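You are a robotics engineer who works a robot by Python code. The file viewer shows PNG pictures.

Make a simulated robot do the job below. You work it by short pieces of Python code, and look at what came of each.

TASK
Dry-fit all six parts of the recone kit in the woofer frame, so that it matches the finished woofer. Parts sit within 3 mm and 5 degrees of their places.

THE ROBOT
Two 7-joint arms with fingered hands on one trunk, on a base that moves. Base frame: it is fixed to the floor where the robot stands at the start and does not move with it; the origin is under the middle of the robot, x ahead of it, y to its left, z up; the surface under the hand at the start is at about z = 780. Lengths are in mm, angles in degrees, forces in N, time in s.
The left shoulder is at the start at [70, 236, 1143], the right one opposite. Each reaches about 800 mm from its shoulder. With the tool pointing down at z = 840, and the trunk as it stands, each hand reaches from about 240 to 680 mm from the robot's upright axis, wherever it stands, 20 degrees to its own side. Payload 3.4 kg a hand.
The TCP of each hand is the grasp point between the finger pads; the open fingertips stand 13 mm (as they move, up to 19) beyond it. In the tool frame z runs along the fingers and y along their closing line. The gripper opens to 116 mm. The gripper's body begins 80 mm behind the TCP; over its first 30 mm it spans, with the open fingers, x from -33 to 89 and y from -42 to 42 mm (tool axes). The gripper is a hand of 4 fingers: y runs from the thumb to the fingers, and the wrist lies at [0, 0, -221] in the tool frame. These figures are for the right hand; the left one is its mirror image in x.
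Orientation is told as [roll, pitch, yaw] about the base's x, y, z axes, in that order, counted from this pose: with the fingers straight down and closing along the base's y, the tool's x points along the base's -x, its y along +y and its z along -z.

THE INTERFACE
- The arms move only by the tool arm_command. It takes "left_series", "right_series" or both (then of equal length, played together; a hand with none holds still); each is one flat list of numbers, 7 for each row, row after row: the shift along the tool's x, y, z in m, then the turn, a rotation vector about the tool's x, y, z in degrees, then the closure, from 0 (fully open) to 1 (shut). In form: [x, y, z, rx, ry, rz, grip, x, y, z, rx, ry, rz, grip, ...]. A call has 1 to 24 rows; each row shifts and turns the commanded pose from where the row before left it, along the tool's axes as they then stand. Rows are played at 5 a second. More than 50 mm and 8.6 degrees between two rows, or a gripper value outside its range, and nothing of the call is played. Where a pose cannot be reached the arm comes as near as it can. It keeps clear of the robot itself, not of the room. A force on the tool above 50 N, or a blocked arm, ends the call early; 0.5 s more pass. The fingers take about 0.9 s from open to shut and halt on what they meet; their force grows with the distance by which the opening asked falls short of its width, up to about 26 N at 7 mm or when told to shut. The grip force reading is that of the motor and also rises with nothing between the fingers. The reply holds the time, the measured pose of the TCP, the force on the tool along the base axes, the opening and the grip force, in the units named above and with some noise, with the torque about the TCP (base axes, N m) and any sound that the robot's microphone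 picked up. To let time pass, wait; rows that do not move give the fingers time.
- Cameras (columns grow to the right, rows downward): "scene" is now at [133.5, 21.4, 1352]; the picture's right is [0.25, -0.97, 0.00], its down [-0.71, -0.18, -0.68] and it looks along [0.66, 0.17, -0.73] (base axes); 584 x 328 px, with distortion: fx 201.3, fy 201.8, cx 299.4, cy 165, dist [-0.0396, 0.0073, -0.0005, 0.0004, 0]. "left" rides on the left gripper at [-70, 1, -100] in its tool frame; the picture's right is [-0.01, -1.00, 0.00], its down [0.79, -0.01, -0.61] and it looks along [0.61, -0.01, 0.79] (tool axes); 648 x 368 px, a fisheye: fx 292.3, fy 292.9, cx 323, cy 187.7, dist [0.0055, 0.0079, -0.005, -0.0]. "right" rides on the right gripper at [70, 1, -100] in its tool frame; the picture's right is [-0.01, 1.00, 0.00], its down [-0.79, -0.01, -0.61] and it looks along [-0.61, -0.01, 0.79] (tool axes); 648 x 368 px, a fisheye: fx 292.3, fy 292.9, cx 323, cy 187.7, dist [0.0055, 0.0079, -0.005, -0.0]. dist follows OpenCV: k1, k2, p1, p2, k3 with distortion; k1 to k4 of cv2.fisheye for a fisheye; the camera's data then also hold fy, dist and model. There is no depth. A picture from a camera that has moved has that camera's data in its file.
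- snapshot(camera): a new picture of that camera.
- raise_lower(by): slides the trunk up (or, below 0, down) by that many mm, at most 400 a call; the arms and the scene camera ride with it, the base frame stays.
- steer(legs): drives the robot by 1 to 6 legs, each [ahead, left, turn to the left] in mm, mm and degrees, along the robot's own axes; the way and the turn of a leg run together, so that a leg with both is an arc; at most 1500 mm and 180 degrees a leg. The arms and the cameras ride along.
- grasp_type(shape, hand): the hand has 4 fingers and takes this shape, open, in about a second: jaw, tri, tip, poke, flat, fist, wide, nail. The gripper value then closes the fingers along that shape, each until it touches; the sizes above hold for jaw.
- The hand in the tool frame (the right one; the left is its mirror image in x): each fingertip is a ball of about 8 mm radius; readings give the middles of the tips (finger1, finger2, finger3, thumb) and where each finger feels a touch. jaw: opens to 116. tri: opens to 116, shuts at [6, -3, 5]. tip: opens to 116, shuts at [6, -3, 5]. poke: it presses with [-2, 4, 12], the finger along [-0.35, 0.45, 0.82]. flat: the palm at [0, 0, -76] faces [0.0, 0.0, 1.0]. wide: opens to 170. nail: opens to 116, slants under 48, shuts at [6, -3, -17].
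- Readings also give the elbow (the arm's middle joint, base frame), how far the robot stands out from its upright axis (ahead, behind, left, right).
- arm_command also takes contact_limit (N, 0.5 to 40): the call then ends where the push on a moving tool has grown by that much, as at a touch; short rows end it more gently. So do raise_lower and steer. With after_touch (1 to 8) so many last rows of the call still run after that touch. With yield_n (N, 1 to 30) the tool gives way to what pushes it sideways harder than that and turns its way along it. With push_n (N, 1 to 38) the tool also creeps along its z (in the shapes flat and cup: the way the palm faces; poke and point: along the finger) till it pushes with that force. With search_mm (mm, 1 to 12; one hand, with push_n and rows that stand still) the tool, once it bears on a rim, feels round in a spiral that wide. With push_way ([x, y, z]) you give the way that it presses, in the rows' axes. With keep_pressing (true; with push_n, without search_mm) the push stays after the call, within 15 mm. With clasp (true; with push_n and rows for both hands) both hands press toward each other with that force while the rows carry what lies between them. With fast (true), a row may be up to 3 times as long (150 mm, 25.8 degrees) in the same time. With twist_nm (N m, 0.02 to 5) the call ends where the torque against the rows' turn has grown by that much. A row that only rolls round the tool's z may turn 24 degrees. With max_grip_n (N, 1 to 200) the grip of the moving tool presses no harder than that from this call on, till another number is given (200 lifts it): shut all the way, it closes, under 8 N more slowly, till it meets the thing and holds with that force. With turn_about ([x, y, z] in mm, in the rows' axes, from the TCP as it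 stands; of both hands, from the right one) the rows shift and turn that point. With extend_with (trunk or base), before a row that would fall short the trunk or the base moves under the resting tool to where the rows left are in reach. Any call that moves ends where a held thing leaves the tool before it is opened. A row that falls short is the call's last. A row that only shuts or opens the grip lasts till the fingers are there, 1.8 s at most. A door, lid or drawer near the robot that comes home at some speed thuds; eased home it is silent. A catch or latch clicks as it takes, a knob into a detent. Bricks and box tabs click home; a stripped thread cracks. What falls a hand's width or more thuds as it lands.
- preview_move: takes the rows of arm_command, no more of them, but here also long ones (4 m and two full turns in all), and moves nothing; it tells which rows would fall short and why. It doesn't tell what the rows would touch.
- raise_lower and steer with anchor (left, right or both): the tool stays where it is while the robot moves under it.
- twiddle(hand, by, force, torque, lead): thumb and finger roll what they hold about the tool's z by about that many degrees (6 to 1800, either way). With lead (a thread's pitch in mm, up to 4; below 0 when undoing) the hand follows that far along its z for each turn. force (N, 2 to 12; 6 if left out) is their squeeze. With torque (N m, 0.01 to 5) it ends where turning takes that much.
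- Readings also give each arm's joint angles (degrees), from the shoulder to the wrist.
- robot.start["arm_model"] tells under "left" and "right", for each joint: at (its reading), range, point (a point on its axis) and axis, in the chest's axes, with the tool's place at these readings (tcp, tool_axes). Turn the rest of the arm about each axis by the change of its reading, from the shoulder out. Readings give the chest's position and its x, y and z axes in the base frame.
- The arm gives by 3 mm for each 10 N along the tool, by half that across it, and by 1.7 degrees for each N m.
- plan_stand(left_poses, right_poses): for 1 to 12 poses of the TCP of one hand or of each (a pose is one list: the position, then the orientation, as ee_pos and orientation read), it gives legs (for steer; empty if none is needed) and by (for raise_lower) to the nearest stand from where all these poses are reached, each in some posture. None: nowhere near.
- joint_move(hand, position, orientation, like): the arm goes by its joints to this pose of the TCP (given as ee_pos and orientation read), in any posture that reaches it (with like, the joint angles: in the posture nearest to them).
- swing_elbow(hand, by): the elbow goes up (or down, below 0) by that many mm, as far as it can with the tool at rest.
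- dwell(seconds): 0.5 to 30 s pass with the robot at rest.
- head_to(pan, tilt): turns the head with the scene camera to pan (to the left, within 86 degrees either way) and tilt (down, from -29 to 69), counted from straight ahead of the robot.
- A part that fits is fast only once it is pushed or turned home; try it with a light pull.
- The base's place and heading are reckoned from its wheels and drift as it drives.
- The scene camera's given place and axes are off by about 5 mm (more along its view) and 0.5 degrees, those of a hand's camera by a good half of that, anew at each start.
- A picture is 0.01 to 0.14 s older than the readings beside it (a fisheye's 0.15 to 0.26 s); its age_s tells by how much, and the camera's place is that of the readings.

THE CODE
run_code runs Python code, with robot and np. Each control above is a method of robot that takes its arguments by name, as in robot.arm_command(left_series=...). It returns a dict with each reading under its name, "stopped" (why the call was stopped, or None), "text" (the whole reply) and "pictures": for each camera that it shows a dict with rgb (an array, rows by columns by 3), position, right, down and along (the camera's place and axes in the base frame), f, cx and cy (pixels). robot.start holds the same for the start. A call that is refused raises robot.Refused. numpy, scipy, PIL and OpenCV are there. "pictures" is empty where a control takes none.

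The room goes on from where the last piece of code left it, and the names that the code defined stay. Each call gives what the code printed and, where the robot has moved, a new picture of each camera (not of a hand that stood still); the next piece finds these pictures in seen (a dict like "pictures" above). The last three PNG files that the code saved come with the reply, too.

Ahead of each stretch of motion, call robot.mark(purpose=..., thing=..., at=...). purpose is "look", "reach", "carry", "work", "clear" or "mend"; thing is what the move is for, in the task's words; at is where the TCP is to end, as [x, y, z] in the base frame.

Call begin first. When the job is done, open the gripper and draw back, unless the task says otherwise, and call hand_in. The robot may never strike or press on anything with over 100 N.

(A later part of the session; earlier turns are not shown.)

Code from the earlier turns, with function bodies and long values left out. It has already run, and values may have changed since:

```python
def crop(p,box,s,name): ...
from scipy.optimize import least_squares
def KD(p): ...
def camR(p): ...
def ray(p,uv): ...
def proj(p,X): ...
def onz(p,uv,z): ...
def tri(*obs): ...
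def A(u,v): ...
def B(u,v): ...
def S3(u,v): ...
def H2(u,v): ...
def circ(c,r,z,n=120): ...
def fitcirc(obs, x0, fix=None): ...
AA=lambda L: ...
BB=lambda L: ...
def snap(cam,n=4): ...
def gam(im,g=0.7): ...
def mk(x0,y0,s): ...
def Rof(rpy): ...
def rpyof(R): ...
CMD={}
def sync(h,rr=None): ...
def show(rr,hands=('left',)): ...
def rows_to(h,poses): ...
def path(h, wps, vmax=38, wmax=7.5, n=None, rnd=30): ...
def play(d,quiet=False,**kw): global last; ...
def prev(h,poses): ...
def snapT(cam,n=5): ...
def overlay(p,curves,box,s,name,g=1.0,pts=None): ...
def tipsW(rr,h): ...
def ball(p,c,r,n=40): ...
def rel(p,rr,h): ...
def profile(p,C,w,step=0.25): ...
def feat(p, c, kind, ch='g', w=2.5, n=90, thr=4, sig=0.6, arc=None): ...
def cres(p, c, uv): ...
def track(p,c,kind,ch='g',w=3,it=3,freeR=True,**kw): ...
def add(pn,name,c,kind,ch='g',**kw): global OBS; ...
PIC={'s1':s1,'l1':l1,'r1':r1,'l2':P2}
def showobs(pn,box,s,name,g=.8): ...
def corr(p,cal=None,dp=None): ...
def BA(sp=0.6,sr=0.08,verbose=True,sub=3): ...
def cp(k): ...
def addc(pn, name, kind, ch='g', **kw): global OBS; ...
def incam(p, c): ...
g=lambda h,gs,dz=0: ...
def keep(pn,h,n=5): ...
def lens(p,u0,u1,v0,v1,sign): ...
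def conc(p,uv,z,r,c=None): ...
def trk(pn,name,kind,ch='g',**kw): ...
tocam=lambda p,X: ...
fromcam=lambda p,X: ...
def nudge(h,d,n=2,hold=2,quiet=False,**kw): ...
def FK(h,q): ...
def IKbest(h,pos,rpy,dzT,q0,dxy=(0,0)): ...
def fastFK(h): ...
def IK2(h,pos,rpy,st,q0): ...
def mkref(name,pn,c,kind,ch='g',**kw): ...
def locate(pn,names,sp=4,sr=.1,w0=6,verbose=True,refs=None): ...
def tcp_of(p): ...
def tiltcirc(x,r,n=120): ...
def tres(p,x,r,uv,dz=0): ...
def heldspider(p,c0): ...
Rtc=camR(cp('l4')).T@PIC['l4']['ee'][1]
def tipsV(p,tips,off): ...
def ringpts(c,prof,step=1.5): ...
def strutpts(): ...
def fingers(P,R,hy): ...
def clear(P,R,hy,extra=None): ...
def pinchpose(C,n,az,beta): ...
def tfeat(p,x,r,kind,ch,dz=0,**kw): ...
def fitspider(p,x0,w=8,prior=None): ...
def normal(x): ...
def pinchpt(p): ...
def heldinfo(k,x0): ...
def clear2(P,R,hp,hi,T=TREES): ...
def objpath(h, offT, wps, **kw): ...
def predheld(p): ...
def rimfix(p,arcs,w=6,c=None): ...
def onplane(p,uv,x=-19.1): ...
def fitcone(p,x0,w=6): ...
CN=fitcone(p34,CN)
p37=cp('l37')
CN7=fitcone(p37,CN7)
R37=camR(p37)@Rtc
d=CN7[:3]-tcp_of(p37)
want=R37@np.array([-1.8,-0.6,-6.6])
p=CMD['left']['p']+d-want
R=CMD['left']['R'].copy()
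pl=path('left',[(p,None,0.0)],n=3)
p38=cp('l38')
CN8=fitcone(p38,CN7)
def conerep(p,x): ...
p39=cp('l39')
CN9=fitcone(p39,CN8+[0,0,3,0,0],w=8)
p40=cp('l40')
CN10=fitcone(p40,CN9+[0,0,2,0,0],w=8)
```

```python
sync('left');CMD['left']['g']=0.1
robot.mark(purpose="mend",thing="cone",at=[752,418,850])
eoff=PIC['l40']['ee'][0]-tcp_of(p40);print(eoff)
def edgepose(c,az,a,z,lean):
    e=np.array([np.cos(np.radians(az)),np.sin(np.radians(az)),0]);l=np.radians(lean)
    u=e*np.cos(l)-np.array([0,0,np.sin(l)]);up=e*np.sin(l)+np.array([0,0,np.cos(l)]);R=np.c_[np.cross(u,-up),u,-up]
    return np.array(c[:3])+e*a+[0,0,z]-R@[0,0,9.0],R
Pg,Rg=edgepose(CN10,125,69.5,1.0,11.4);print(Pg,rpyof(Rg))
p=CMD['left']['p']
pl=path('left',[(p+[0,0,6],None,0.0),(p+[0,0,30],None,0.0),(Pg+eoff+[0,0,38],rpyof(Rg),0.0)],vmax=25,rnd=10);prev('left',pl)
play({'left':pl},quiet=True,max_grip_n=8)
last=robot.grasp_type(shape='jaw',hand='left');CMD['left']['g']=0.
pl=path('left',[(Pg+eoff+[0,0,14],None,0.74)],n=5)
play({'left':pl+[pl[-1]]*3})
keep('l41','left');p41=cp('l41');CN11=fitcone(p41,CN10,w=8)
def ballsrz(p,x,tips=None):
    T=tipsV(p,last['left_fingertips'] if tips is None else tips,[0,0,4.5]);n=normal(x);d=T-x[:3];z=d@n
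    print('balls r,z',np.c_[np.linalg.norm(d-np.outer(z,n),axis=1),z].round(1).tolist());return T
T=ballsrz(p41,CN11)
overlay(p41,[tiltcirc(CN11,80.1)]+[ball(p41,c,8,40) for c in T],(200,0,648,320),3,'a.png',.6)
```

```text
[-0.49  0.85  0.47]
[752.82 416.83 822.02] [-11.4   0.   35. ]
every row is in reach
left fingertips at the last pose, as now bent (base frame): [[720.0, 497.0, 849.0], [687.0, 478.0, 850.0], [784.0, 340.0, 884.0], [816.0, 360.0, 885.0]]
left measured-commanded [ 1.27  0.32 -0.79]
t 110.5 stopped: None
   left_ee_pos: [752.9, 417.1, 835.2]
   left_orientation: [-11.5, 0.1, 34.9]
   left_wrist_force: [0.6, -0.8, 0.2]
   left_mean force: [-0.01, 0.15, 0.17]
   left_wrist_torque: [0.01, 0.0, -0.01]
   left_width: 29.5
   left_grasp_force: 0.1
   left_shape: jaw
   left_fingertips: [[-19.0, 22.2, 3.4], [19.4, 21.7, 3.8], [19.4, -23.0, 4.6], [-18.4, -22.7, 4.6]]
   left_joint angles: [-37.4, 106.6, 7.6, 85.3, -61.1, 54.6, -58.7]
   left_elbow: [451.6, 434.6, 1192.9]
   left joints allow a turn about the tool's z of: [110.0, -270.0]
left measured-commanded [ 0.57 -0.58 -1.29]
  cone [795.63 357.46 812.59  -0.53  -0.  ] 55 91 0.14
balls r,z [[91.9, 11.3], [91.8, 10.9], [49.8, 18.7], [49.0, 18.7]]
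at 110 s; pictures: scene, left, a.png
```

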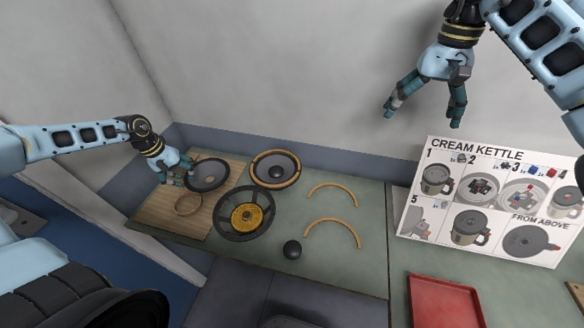

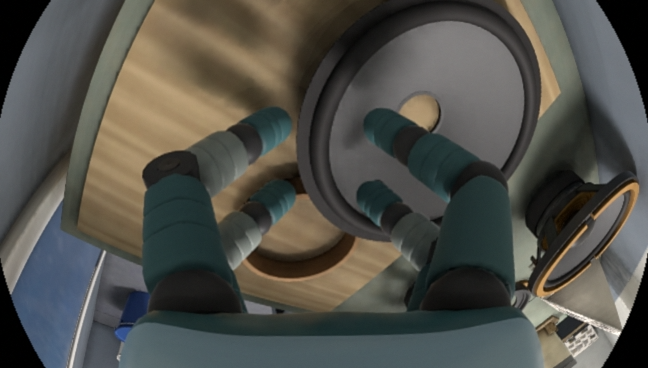

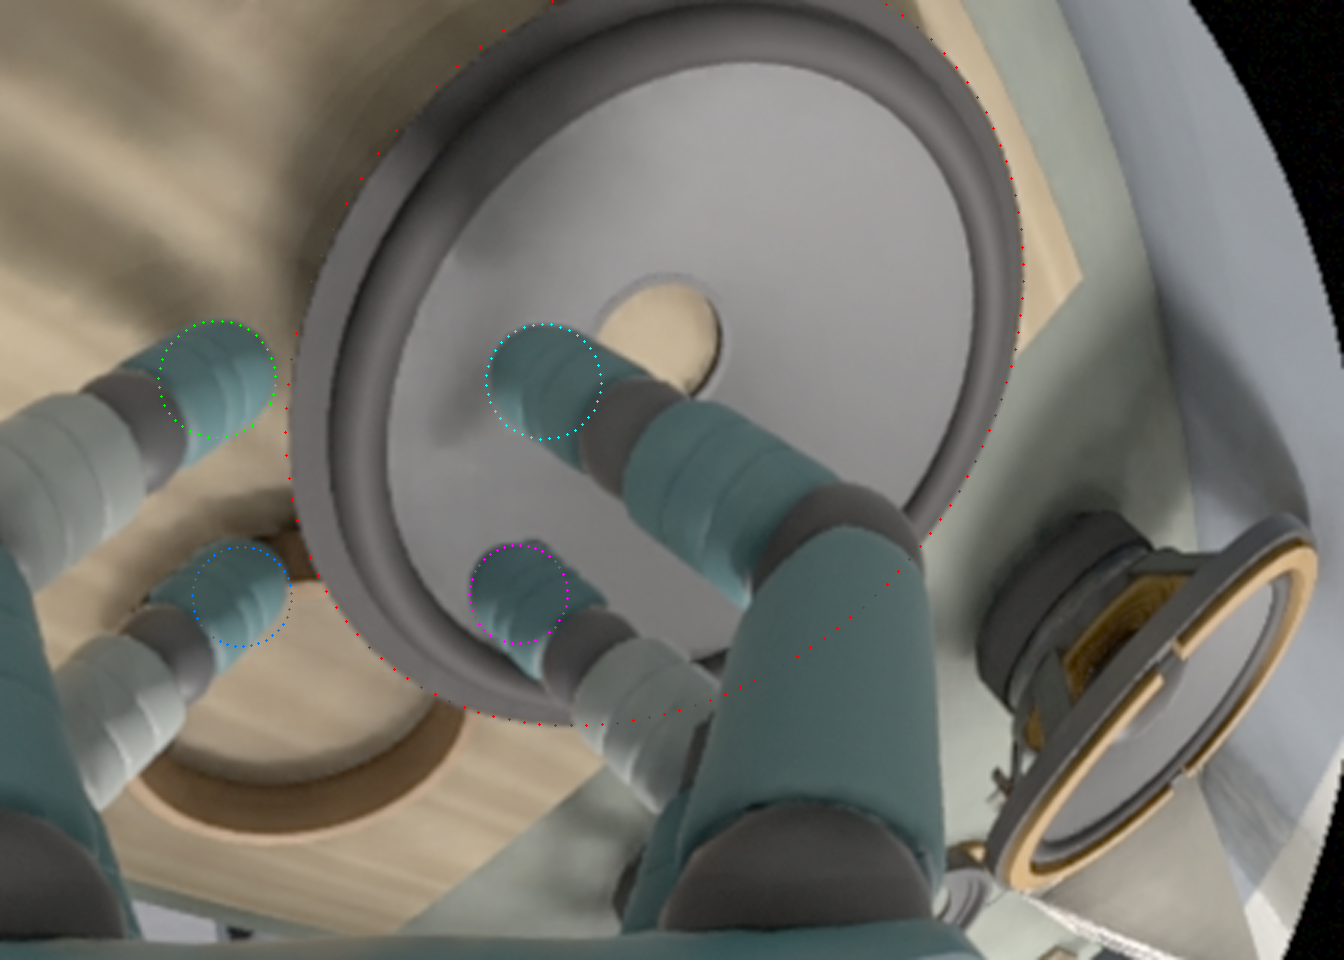

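```python
Pg2,_=edgepose(CN11,125,69.3,1.0,11.4);d=Pg2-tcp_of(p41);print(d)
nudge('left',d,n=4,hold=3,contact_limit=2)
keep('l42','left');p42=cp('l42');CN12=fitcone(p42,CN11,w=6);T=ballsrz(p42,CN12)
overlay(p42,[tiltcirc(CN12,80.1)]+[ball(p42,c,8,40) for c in T],(200,0,648,320),3,'a.png',.6)
```

```text
[ -0.07   1.26 -12.91]
t 112.0 stopped: None
   left_ee_pos: [753.3, 418.0, 823.3]
   left_orientation: [-11.5, 0.1, 34.9]
   left_wrist_force: [1.2, -0.1, -0.8]
   left_mean force: [0.15, 0.1, -0.15]
   left_wrist_torque: [0.01, -0.02, 0.0]
   left_width: 29.7
   left_grasp_force: 0.0
   left_shape: jaw
   left_fingertips: [[-19.2, 23.7, 4.7], [19.5, 22.8, 5.6], [19.0, -22.9, 4.3], [-18.4, -22.7, 4.6]]
   left_joint angles: [-41.5, 107.2, 9.3, 84.3, -59.8, 52.5, -59.8]
   left_elbow: [457.9, 433.4, 1190.9]
   left joints allow a turn about the tool's z of: [110.0, -280.0]
left measured-commanded [ 1.04 -0.94 -0.28]
  cone [794.53 358.98 813.98  -0.43  -0.12] 59 94 0.15
balls r,z [[94.1, -3.0], [93.3, -3.8], [50.5, 6.3], [50.1, 6.0]]
at 112 s; pictures: scene, left, a.png
```

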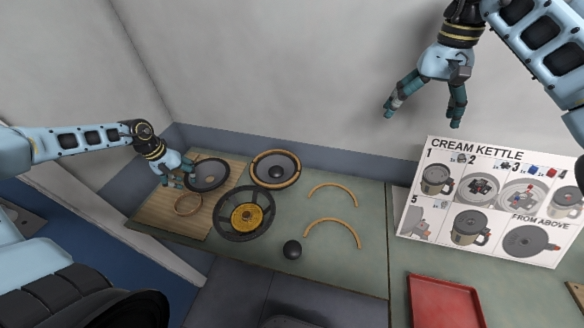

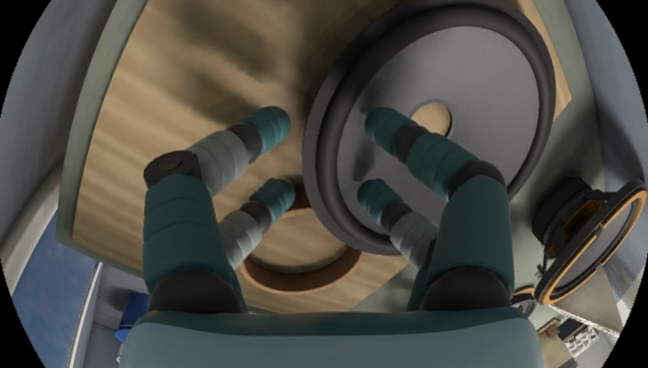

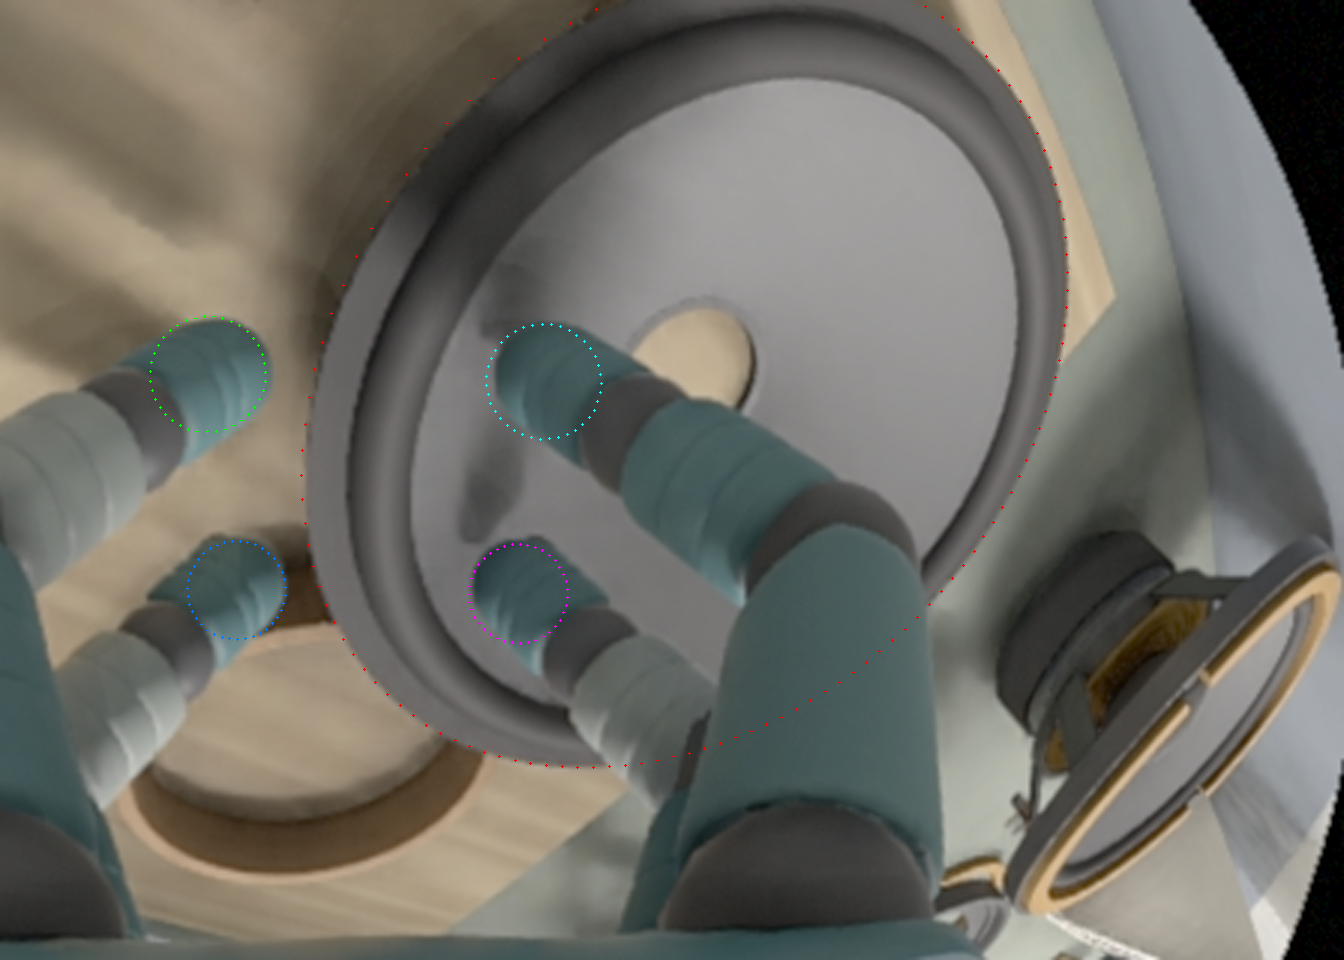

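```python
p=CMD['left']['p']+[0,0,-0.8];R=CMD['left']['R'].copy()
play({'left':[(p,R,0.80),(p,R,0.93),(p,R,0.93)]},max_grip_n=8)
keep('l43','left',3);p43=cp('l43');CN13=fitcone(p43,CN12,w=8);T=ballsrz(p43,CN13);conerep(p43,CN13)
overlay(p43,[tiltcirc(CN13,80.1)]+[ball(p43,c,8,40) for c in T],(200,0,648,320),3,'a.png',.6)
```

```text
t 114.2 stopped: None
   left_ee_pos: [752.8, 418.9, 822.1]
   left_orientation: [-11.5, 0.1, 34.9]
   left_wrist_force: [0.3, 0.3, 0.0]
   left_mean force: [0.32, 0.01, 0.32]
   left_wrist_torque: [-0.02, 0.0, -0.02]
   left_width: 10.3
   left_grasp_force: 5.8
   left_shape: jaw
   left_fingertips: [[-19.0, 7.5, 2.7], [18.8, 7.8, 1.6], [19.1, -7.5, 4.3], [-19.2, -11.0, 3.0]]
   left_joint angles: [-41.8, 107.1, 9.3, 84.2, -59.8, 52.4, -60.0]
   left_elbow: [457.9, 433.4, 1190.9]
   left joints allow a turn about the tool's z of: [110.0, -280.0]
left measured-commanded [ 0.54 -0.04 -0.68]
  cone [793.33 358.91 816.49  -9.17  -6.84] 29 78 0.15
balls r,z [[79.1, 12.7], [78.9, 14.2], [64.2, 11.5], [61.4, 12.4]]
centre in tool [  0.73 -69.03  20.17] normal in tool [  0.51  -0.05 -57.3 ]
at 114 s; pictures: scene, left, a.png
```

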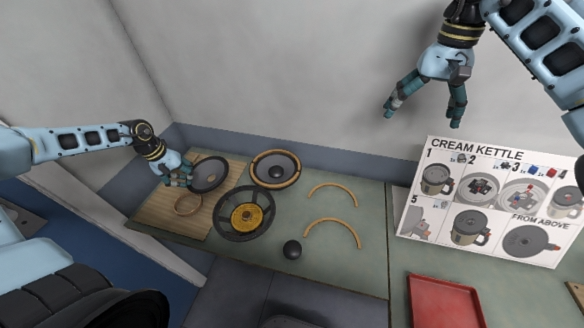

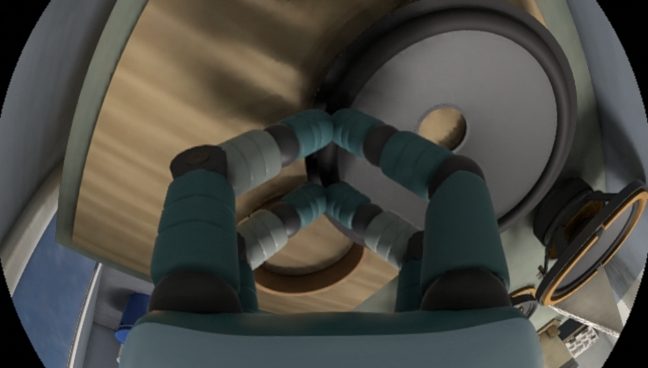

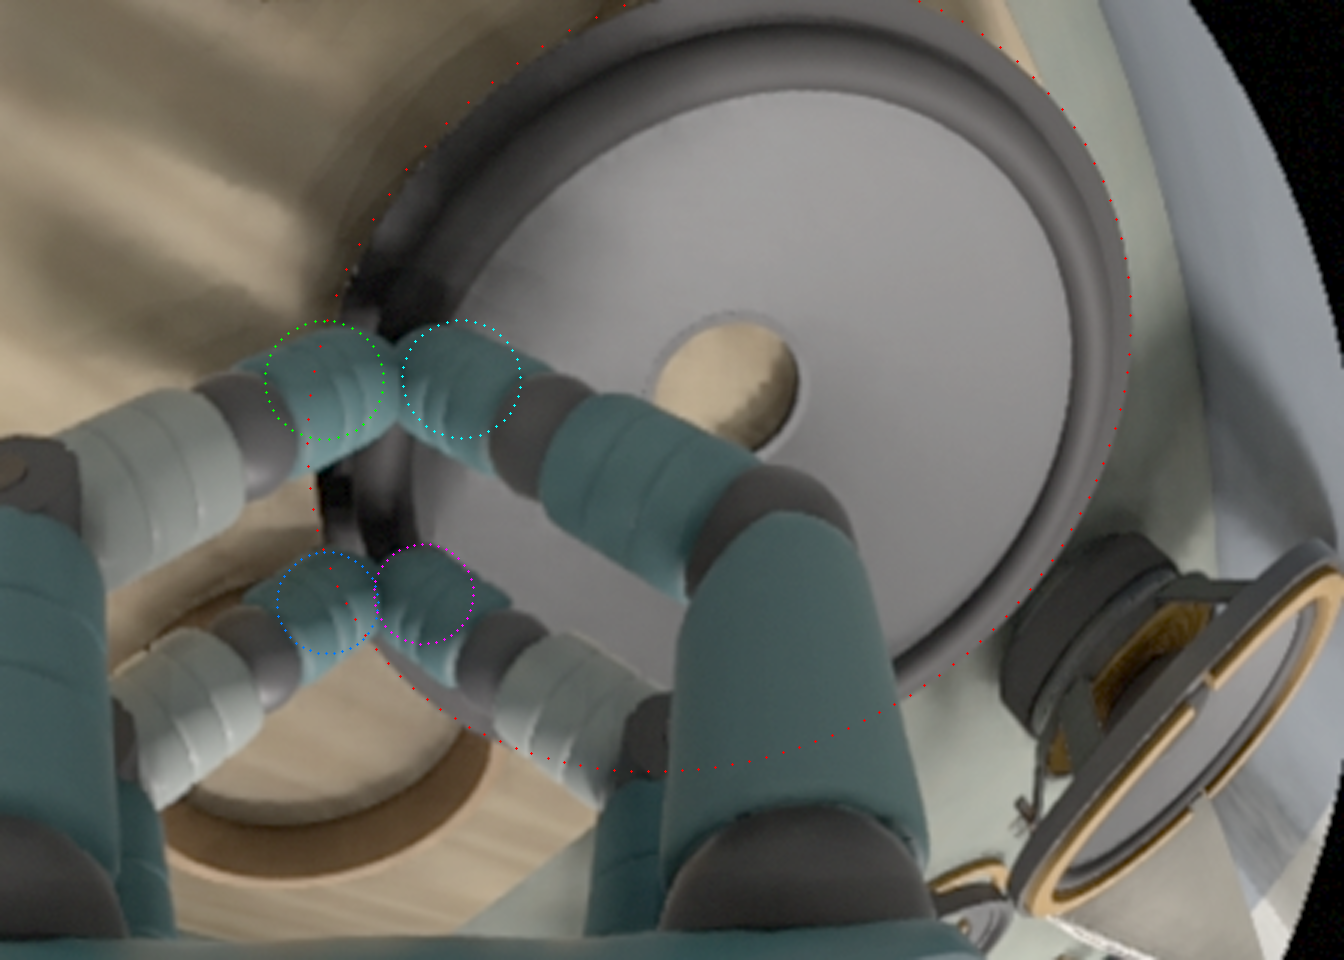

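```python
p=CMD['left']['p'].copy();R=CMD['left']['R'].copy()
_,Rg=edgepose(CN12,125,69.3,1.0,17)
pl=[(p+[0,0,1],R,0.82),(p+[0,0,2],R,0.72)]
save=dict(CMD['left']);CMD['left']=dict(p=p+[0,0,2],R=R,g=.72);pl+=path('left',[(p+[-1.0,1.4,1.6],rpyof(Rg),0.70)],n=4);CMD['left']=save
play({'left':pl+[pl[-1]]*5})
keep('l44','left',4);p44=cp('l44');CN14=fitcone(p44,CN12,w=10);CN14=fitcone(p44,CN14);T=ballsrz(p44,CN14);conerep(p44,CN14)
overlay(p44,[tiltcirc(CN14,80.1)]+[ball(p44,c,8,40) for c in T],(200,0,648,320),3,'a.png',.6)
```

```text
t 116.5 stopped: None
   left_ee_pos: [751.5, 419.7, 823.7]
   left_orientation: [-17.1, -0.2, 35.0]
   left_wrist_force: [0.1, -0.1, -0.4]
   left_mean force: [0.49, 0.19, 0.15]
   left_wrist_torque: [-0.01, -0.04, -0.01]
   left_width: 32.8
   left_grasp_force: 0.1
   left_shape: jaw
   left_fingertips: [[-18.7, 25.2, 4.6], [19.5, 24.9, 5.2], [18.7, -25.6, 4.6], [-18.7, -24.8, 4.9]]
   left_joint angles: [-38.2, 101.3, 9.2, 83.5, -59.0, 53.2, -64.7]
   left_elbow: [440.4, 443.2, 1172.4]
   left joints allow a turn about the tool's z of: [110.0, -290.0]
left measured-commanded [ 0.24 -0.64 -0.68]
  cone [794.87 356.89 813.67  -0.86  -2.33] 32 64 0.18
  cone [794.72 357.1  813.84  -0.84  -2.34] 31 63 0.14
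balls r,z [[97.9, -3.7], [97.5, -3.3], [50.3, 10.4], [51.5, 8.9]]
centre in tool [  0.57 -68.4   30.87] normal in tool [  1.44 -14.87 -55.32]
at 117 s; pictures: scene, left, a.png
```

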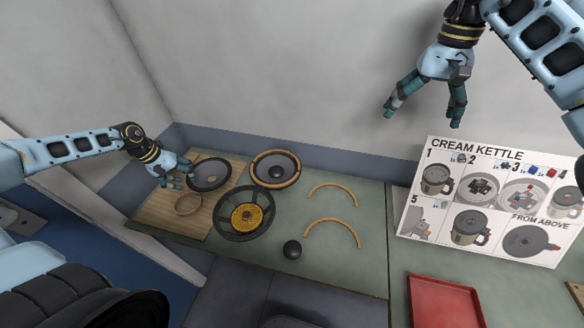

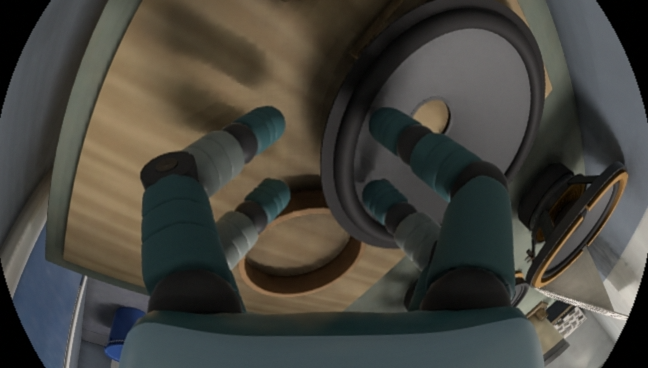

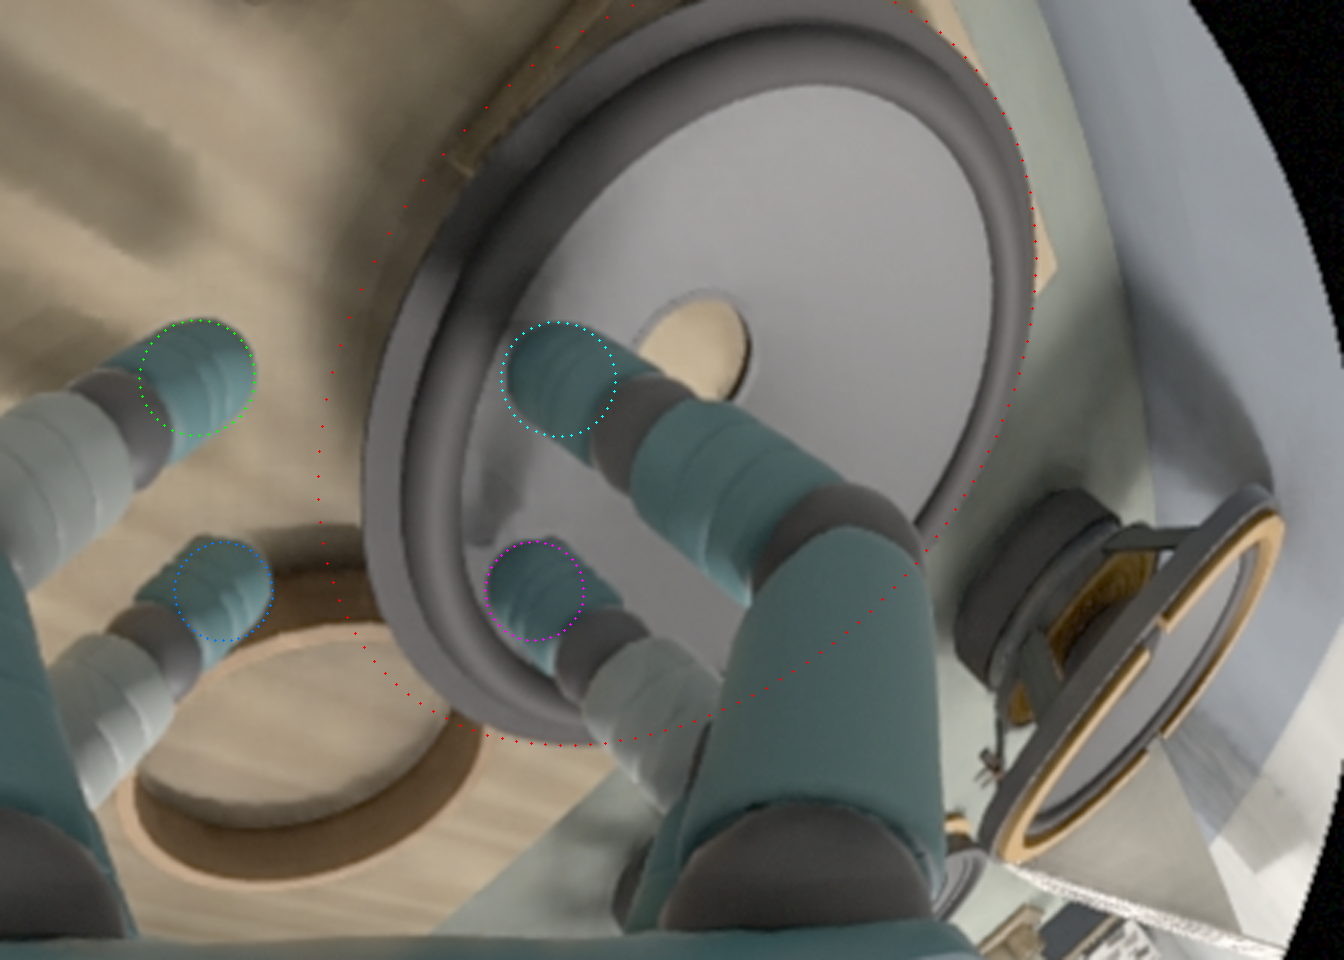

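```python
def fitcone(p,x0,w=6,hole=True,quiet=False):
    x=np.array(x0,float)
    for it in range(4):
        ww=[w,max(3,w/2),2,2][it]
        uO=tfeat(p,x,80.1,'up','y',w=ww,thr=3,n=120);uO2=tfeat(p,x,80.1,'up','g',w=ww,thr=6,n=120);uO=np.vstack([uO,uO2])
        uH=tfeat(p,x,15.6,'dn','y',dz=-28.3,w=ww,thr=5,n=60) if hole else np.zeros((0,2))
        f=lambda x:np.r_[tres(p,x,80.1,uO),tres(p,x,15.6,uH,-28.3) if len(uH)>3 else []]
        s=least_squares(f,x,loss='cauchy',f_scale=.4);x=s.x
    if not quiet:print('  cone',x,len(uO),len(uH),np.median(np.abs(s.fun)).round(2))
    return x
f=mk(200,0,3)
uv=np.array(f([(362,470),(385,330),(450,215),(560,95),(700,2),(960,55),(1033,250),(1000,420),(925,540),(600,743),(470,718),(385,620)]))
x=least_squares(lambda x:tres(p44,x,80.1,uv),CN12).x;print(x)
CN14=fitcone(p44,x,w=3);T=ballsrz(p44,CN14)
for k,x0 in[('l33',CN),('l37',CN7),('l41',CN11),('l42',CN12)]:print(k,x0);fitcone(cp(k),x0,w=3)
def conecurves(x):
    n=normal(x);return [tiltcirc(x,80.1),tiltcirc(np.r_[x[:3]-n*28.3,x[3:]],15.6,40)]
overlay(p44,conecurves(CN14)+[ball(p44,c,8,40) for c in T],(200,0,648,320),3,'a.png',.6)
```

```text
[797.14 351.5  812.39   0.74  -0.82]
  cone [797.63 351.57 813.06  -0.21  -0.29] 86 28 0.18
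balls r,z [[104.0, -5.3], [103.2, -5.7], [56.2, 9.4], [57.7, 8.8]]
l33 [793.04 361.67 812.38  -0.07   0.6 ]
  cone [791.54 361.58 813.96  -0.34  -0.2 ] 184 46 0.1
l37 [793.31 360.02 813.7   -0.     0.46]
  cone [792.63 360.16 813.88  -0.12  -0.05] 181 42 0.12
l41 [795.63 357.46 812.59  -0.53  -0.  ]
  cone [795.37 356.82 812.65  -0.18  -0.18] 109 35 0.13
l42 [794.53 358.98 813.98  -0.43  -0.12]
  cone [794.23 358.27 814.07  -0.03  -0.34] 111 28 0.11
at 117 s; pictures: a.png
```

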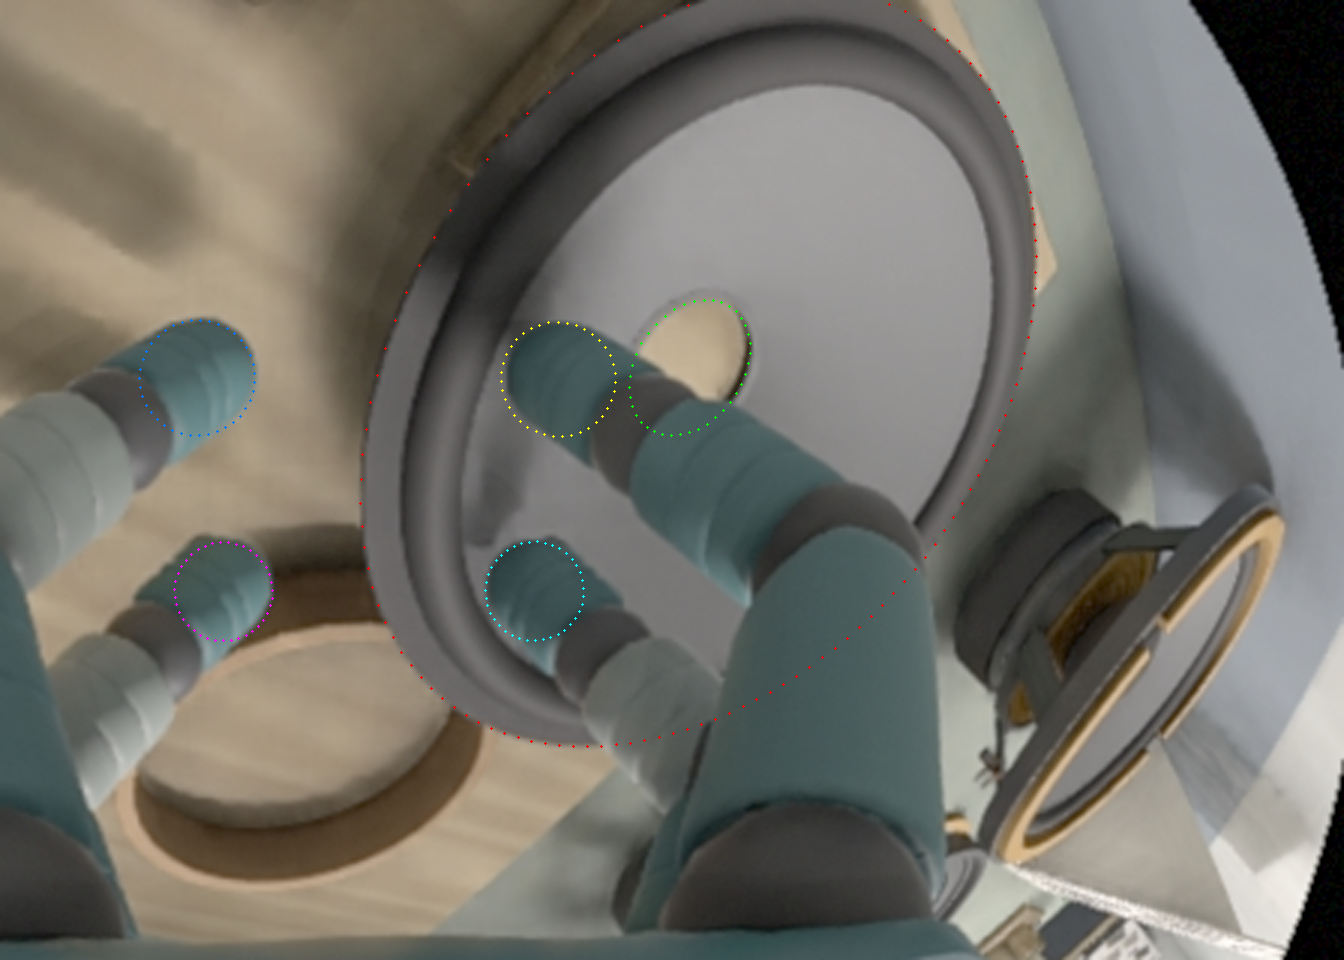

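```python
Pg2,_=edgepose(CN14,125,67.7,0.7,17);d=Pg2-tcp_of(p44);print(d)
p=CMD['left']['p']+d
pl=path('left',[(p,None,0.82)],n=4)
play({'left':pl+[pl[-1]]*3})
keep('l45','left',4);p45=cp('l45');CN15=fitcone(p45,CN14,w=8);T=ballsrz(p45,CN15)
overlay(p45,conecurves(CN15)+[ball(p45,c,8,40) for c in T],(200,0,648,320),3,'a.png',.6)
```

```text
[ 4.71 -9.29 -0.92]
t 118.1 stopped: None
   left_ee_pos: [755.0, 410.7, 823.0]
   left_orientation: [-17.1, -0.2, 35.0]
   left_wrist_force: [-0.7, -0.7, 0.3]
   left_mean force: [0.08, -0.1, 0.2]
   left_wrist_torque: [0.0, 0.0, -0.03]
   left_width: 20.3
   left_grasp_force: 0.0
   left_shape: jaw
   left_fingertips: [[-19.3, 19.3, 5.0], [19.5, 18.7, 5.0], [19.4, -18.3, 3.9], [-19.4, -18.9, 5.2]]
   left_joint angles: [-40.5, 103.0, 10.3, 84.3, -57.8, 51.7, -63.7]
   left_elbow: [444.7, 441.1, 1178.0]
   left joints allow a turn about the tool's z of: [110.0, -290.0]
left measured-commanded [-0.96 -0.35 -0.46]
  cone [797.96 349.64 813.9   -0.2   -0.19] 87 28 0.18
balls r,z [[89.8, -5.1], [89.3, -4.9], [55.5, 6.9], [54.6, 5.7]]
at 118 s; pictures: scene, left, a.png
```

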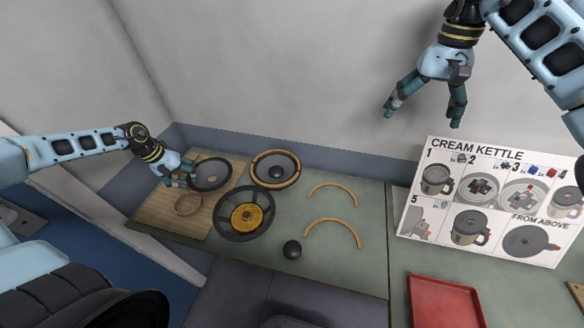

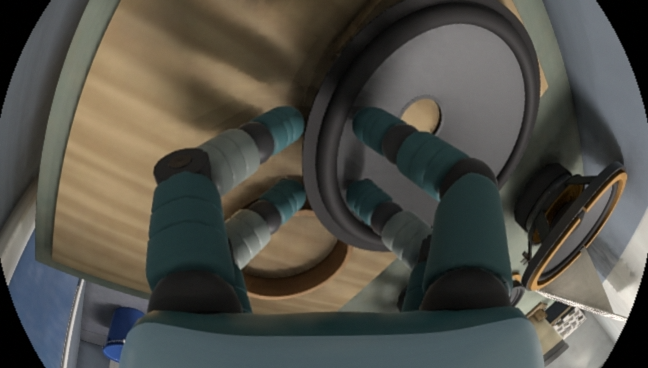

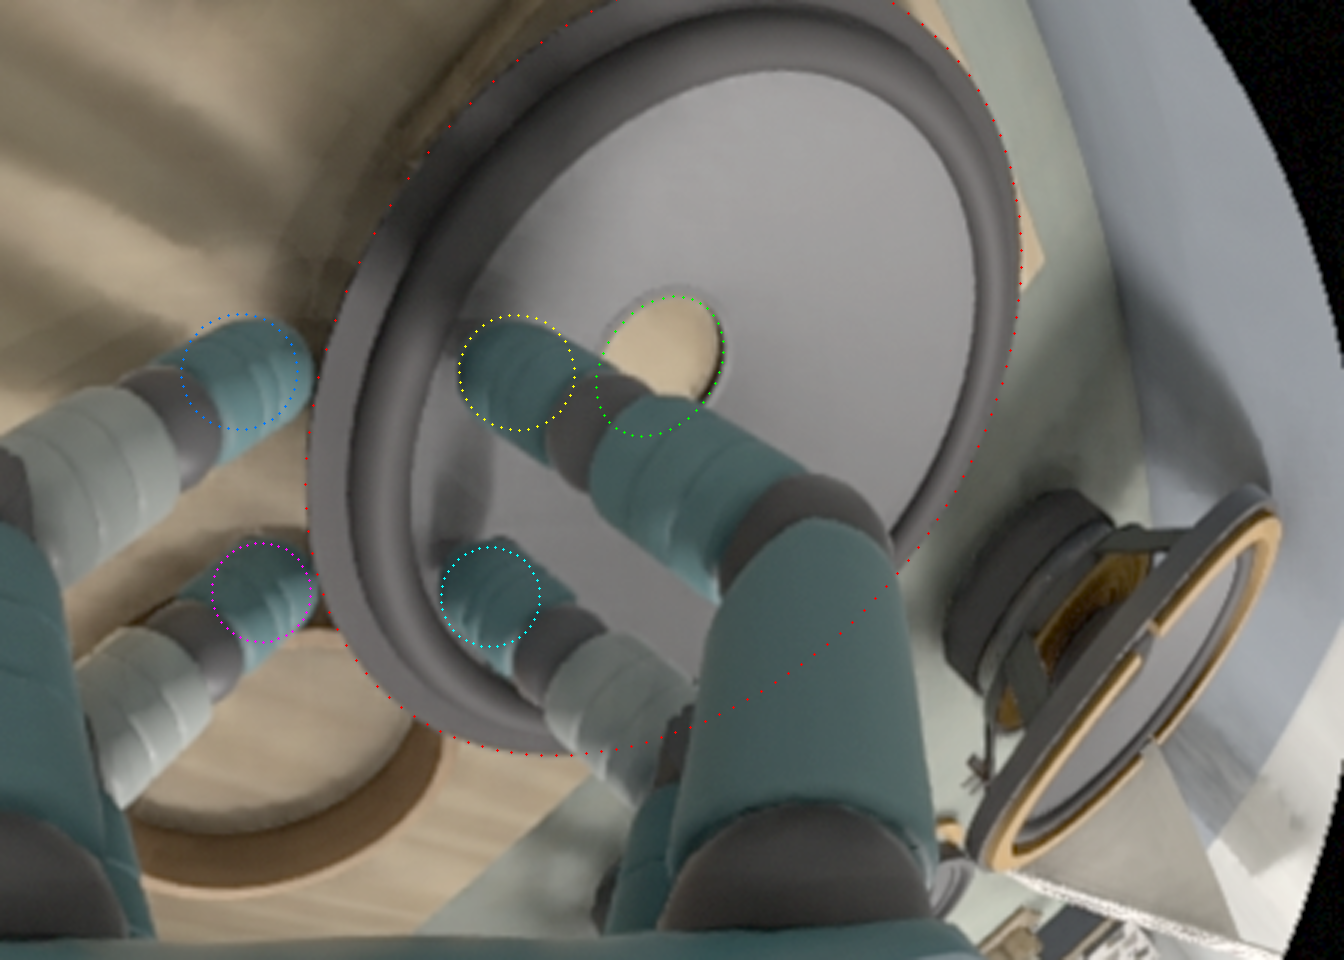

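```python
e125=np.array([np.cos(np.radians(125)),np.sin(np.radians(125)),0])
p=CMD['left']['p']-1.6*e125+[0,0,0.3];R=CMD['left']['R'].copy()
play({'left':[(p,R,0.82),(p,R,0.82),(p,R,0.915)]},max_grip_n=6)
keep('l46','left',3);p46=cp('l46');CN16=fitcone(p46,CN15,w=8);T=ballsrz(p46,CN16);conerep(p46,CN16)
overlay(p46,conecurves(CN16)+[ball(p46,c,8,40) for c in T],(200,0,648,320),3,'a.png',.6)
```

```text
t 119.6 stopped: None
   left_ee_pos: [755.4, 409.6, 823.4]
   left_orientation: [-17.2, -0.2, 35.0]
   left_wrist_force: [0.3, -0.9, 0.6]
   left_mean force: [0.05, -0.05, 0.38]
   left_wrist_torque: [-0.07, -0.06, 0.01]
   left_width: 14.9
   left_grasp_force: 6.5
   left_shape: jaw
   left_fingertips: [[-18.9, 13.8, 3.7], [19.2, 13.9, 3.4], [19.5, -13.4, 3.7], [-18.9, -13.1, 3.7]]
   left_touch: [[-18.0, 8.6, 2.4], [17.6, 9.2, 2.1], [19.9, -8.0, 5.1], [-21.0, -8.5, 6.4]]
   left_joint angles: [-40.1, 103.0, 10.1, 84.6, -58.1, 51.7, -63.4]
   left_elbow: [444.7, 441.1, 1178.0]
   left joints allow a turn about the tool's z of: [110.0, -290.0]
left measured-commanded [-1.48 -0.14 -0.36]
  cone [798.8  347.9  813.89   0.84  -0.25] 86 30 0.21
balls r,z [[84.7, -3.5], [85.2, -2.8], [60.2, 5.3], [60.0, 4.7]]
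centre in tool [ -0.36 -65.96  30.31] normal in tool [  0.67 -17.47 -54.57]
at 120 s; pictures: scene, left, a.png
```

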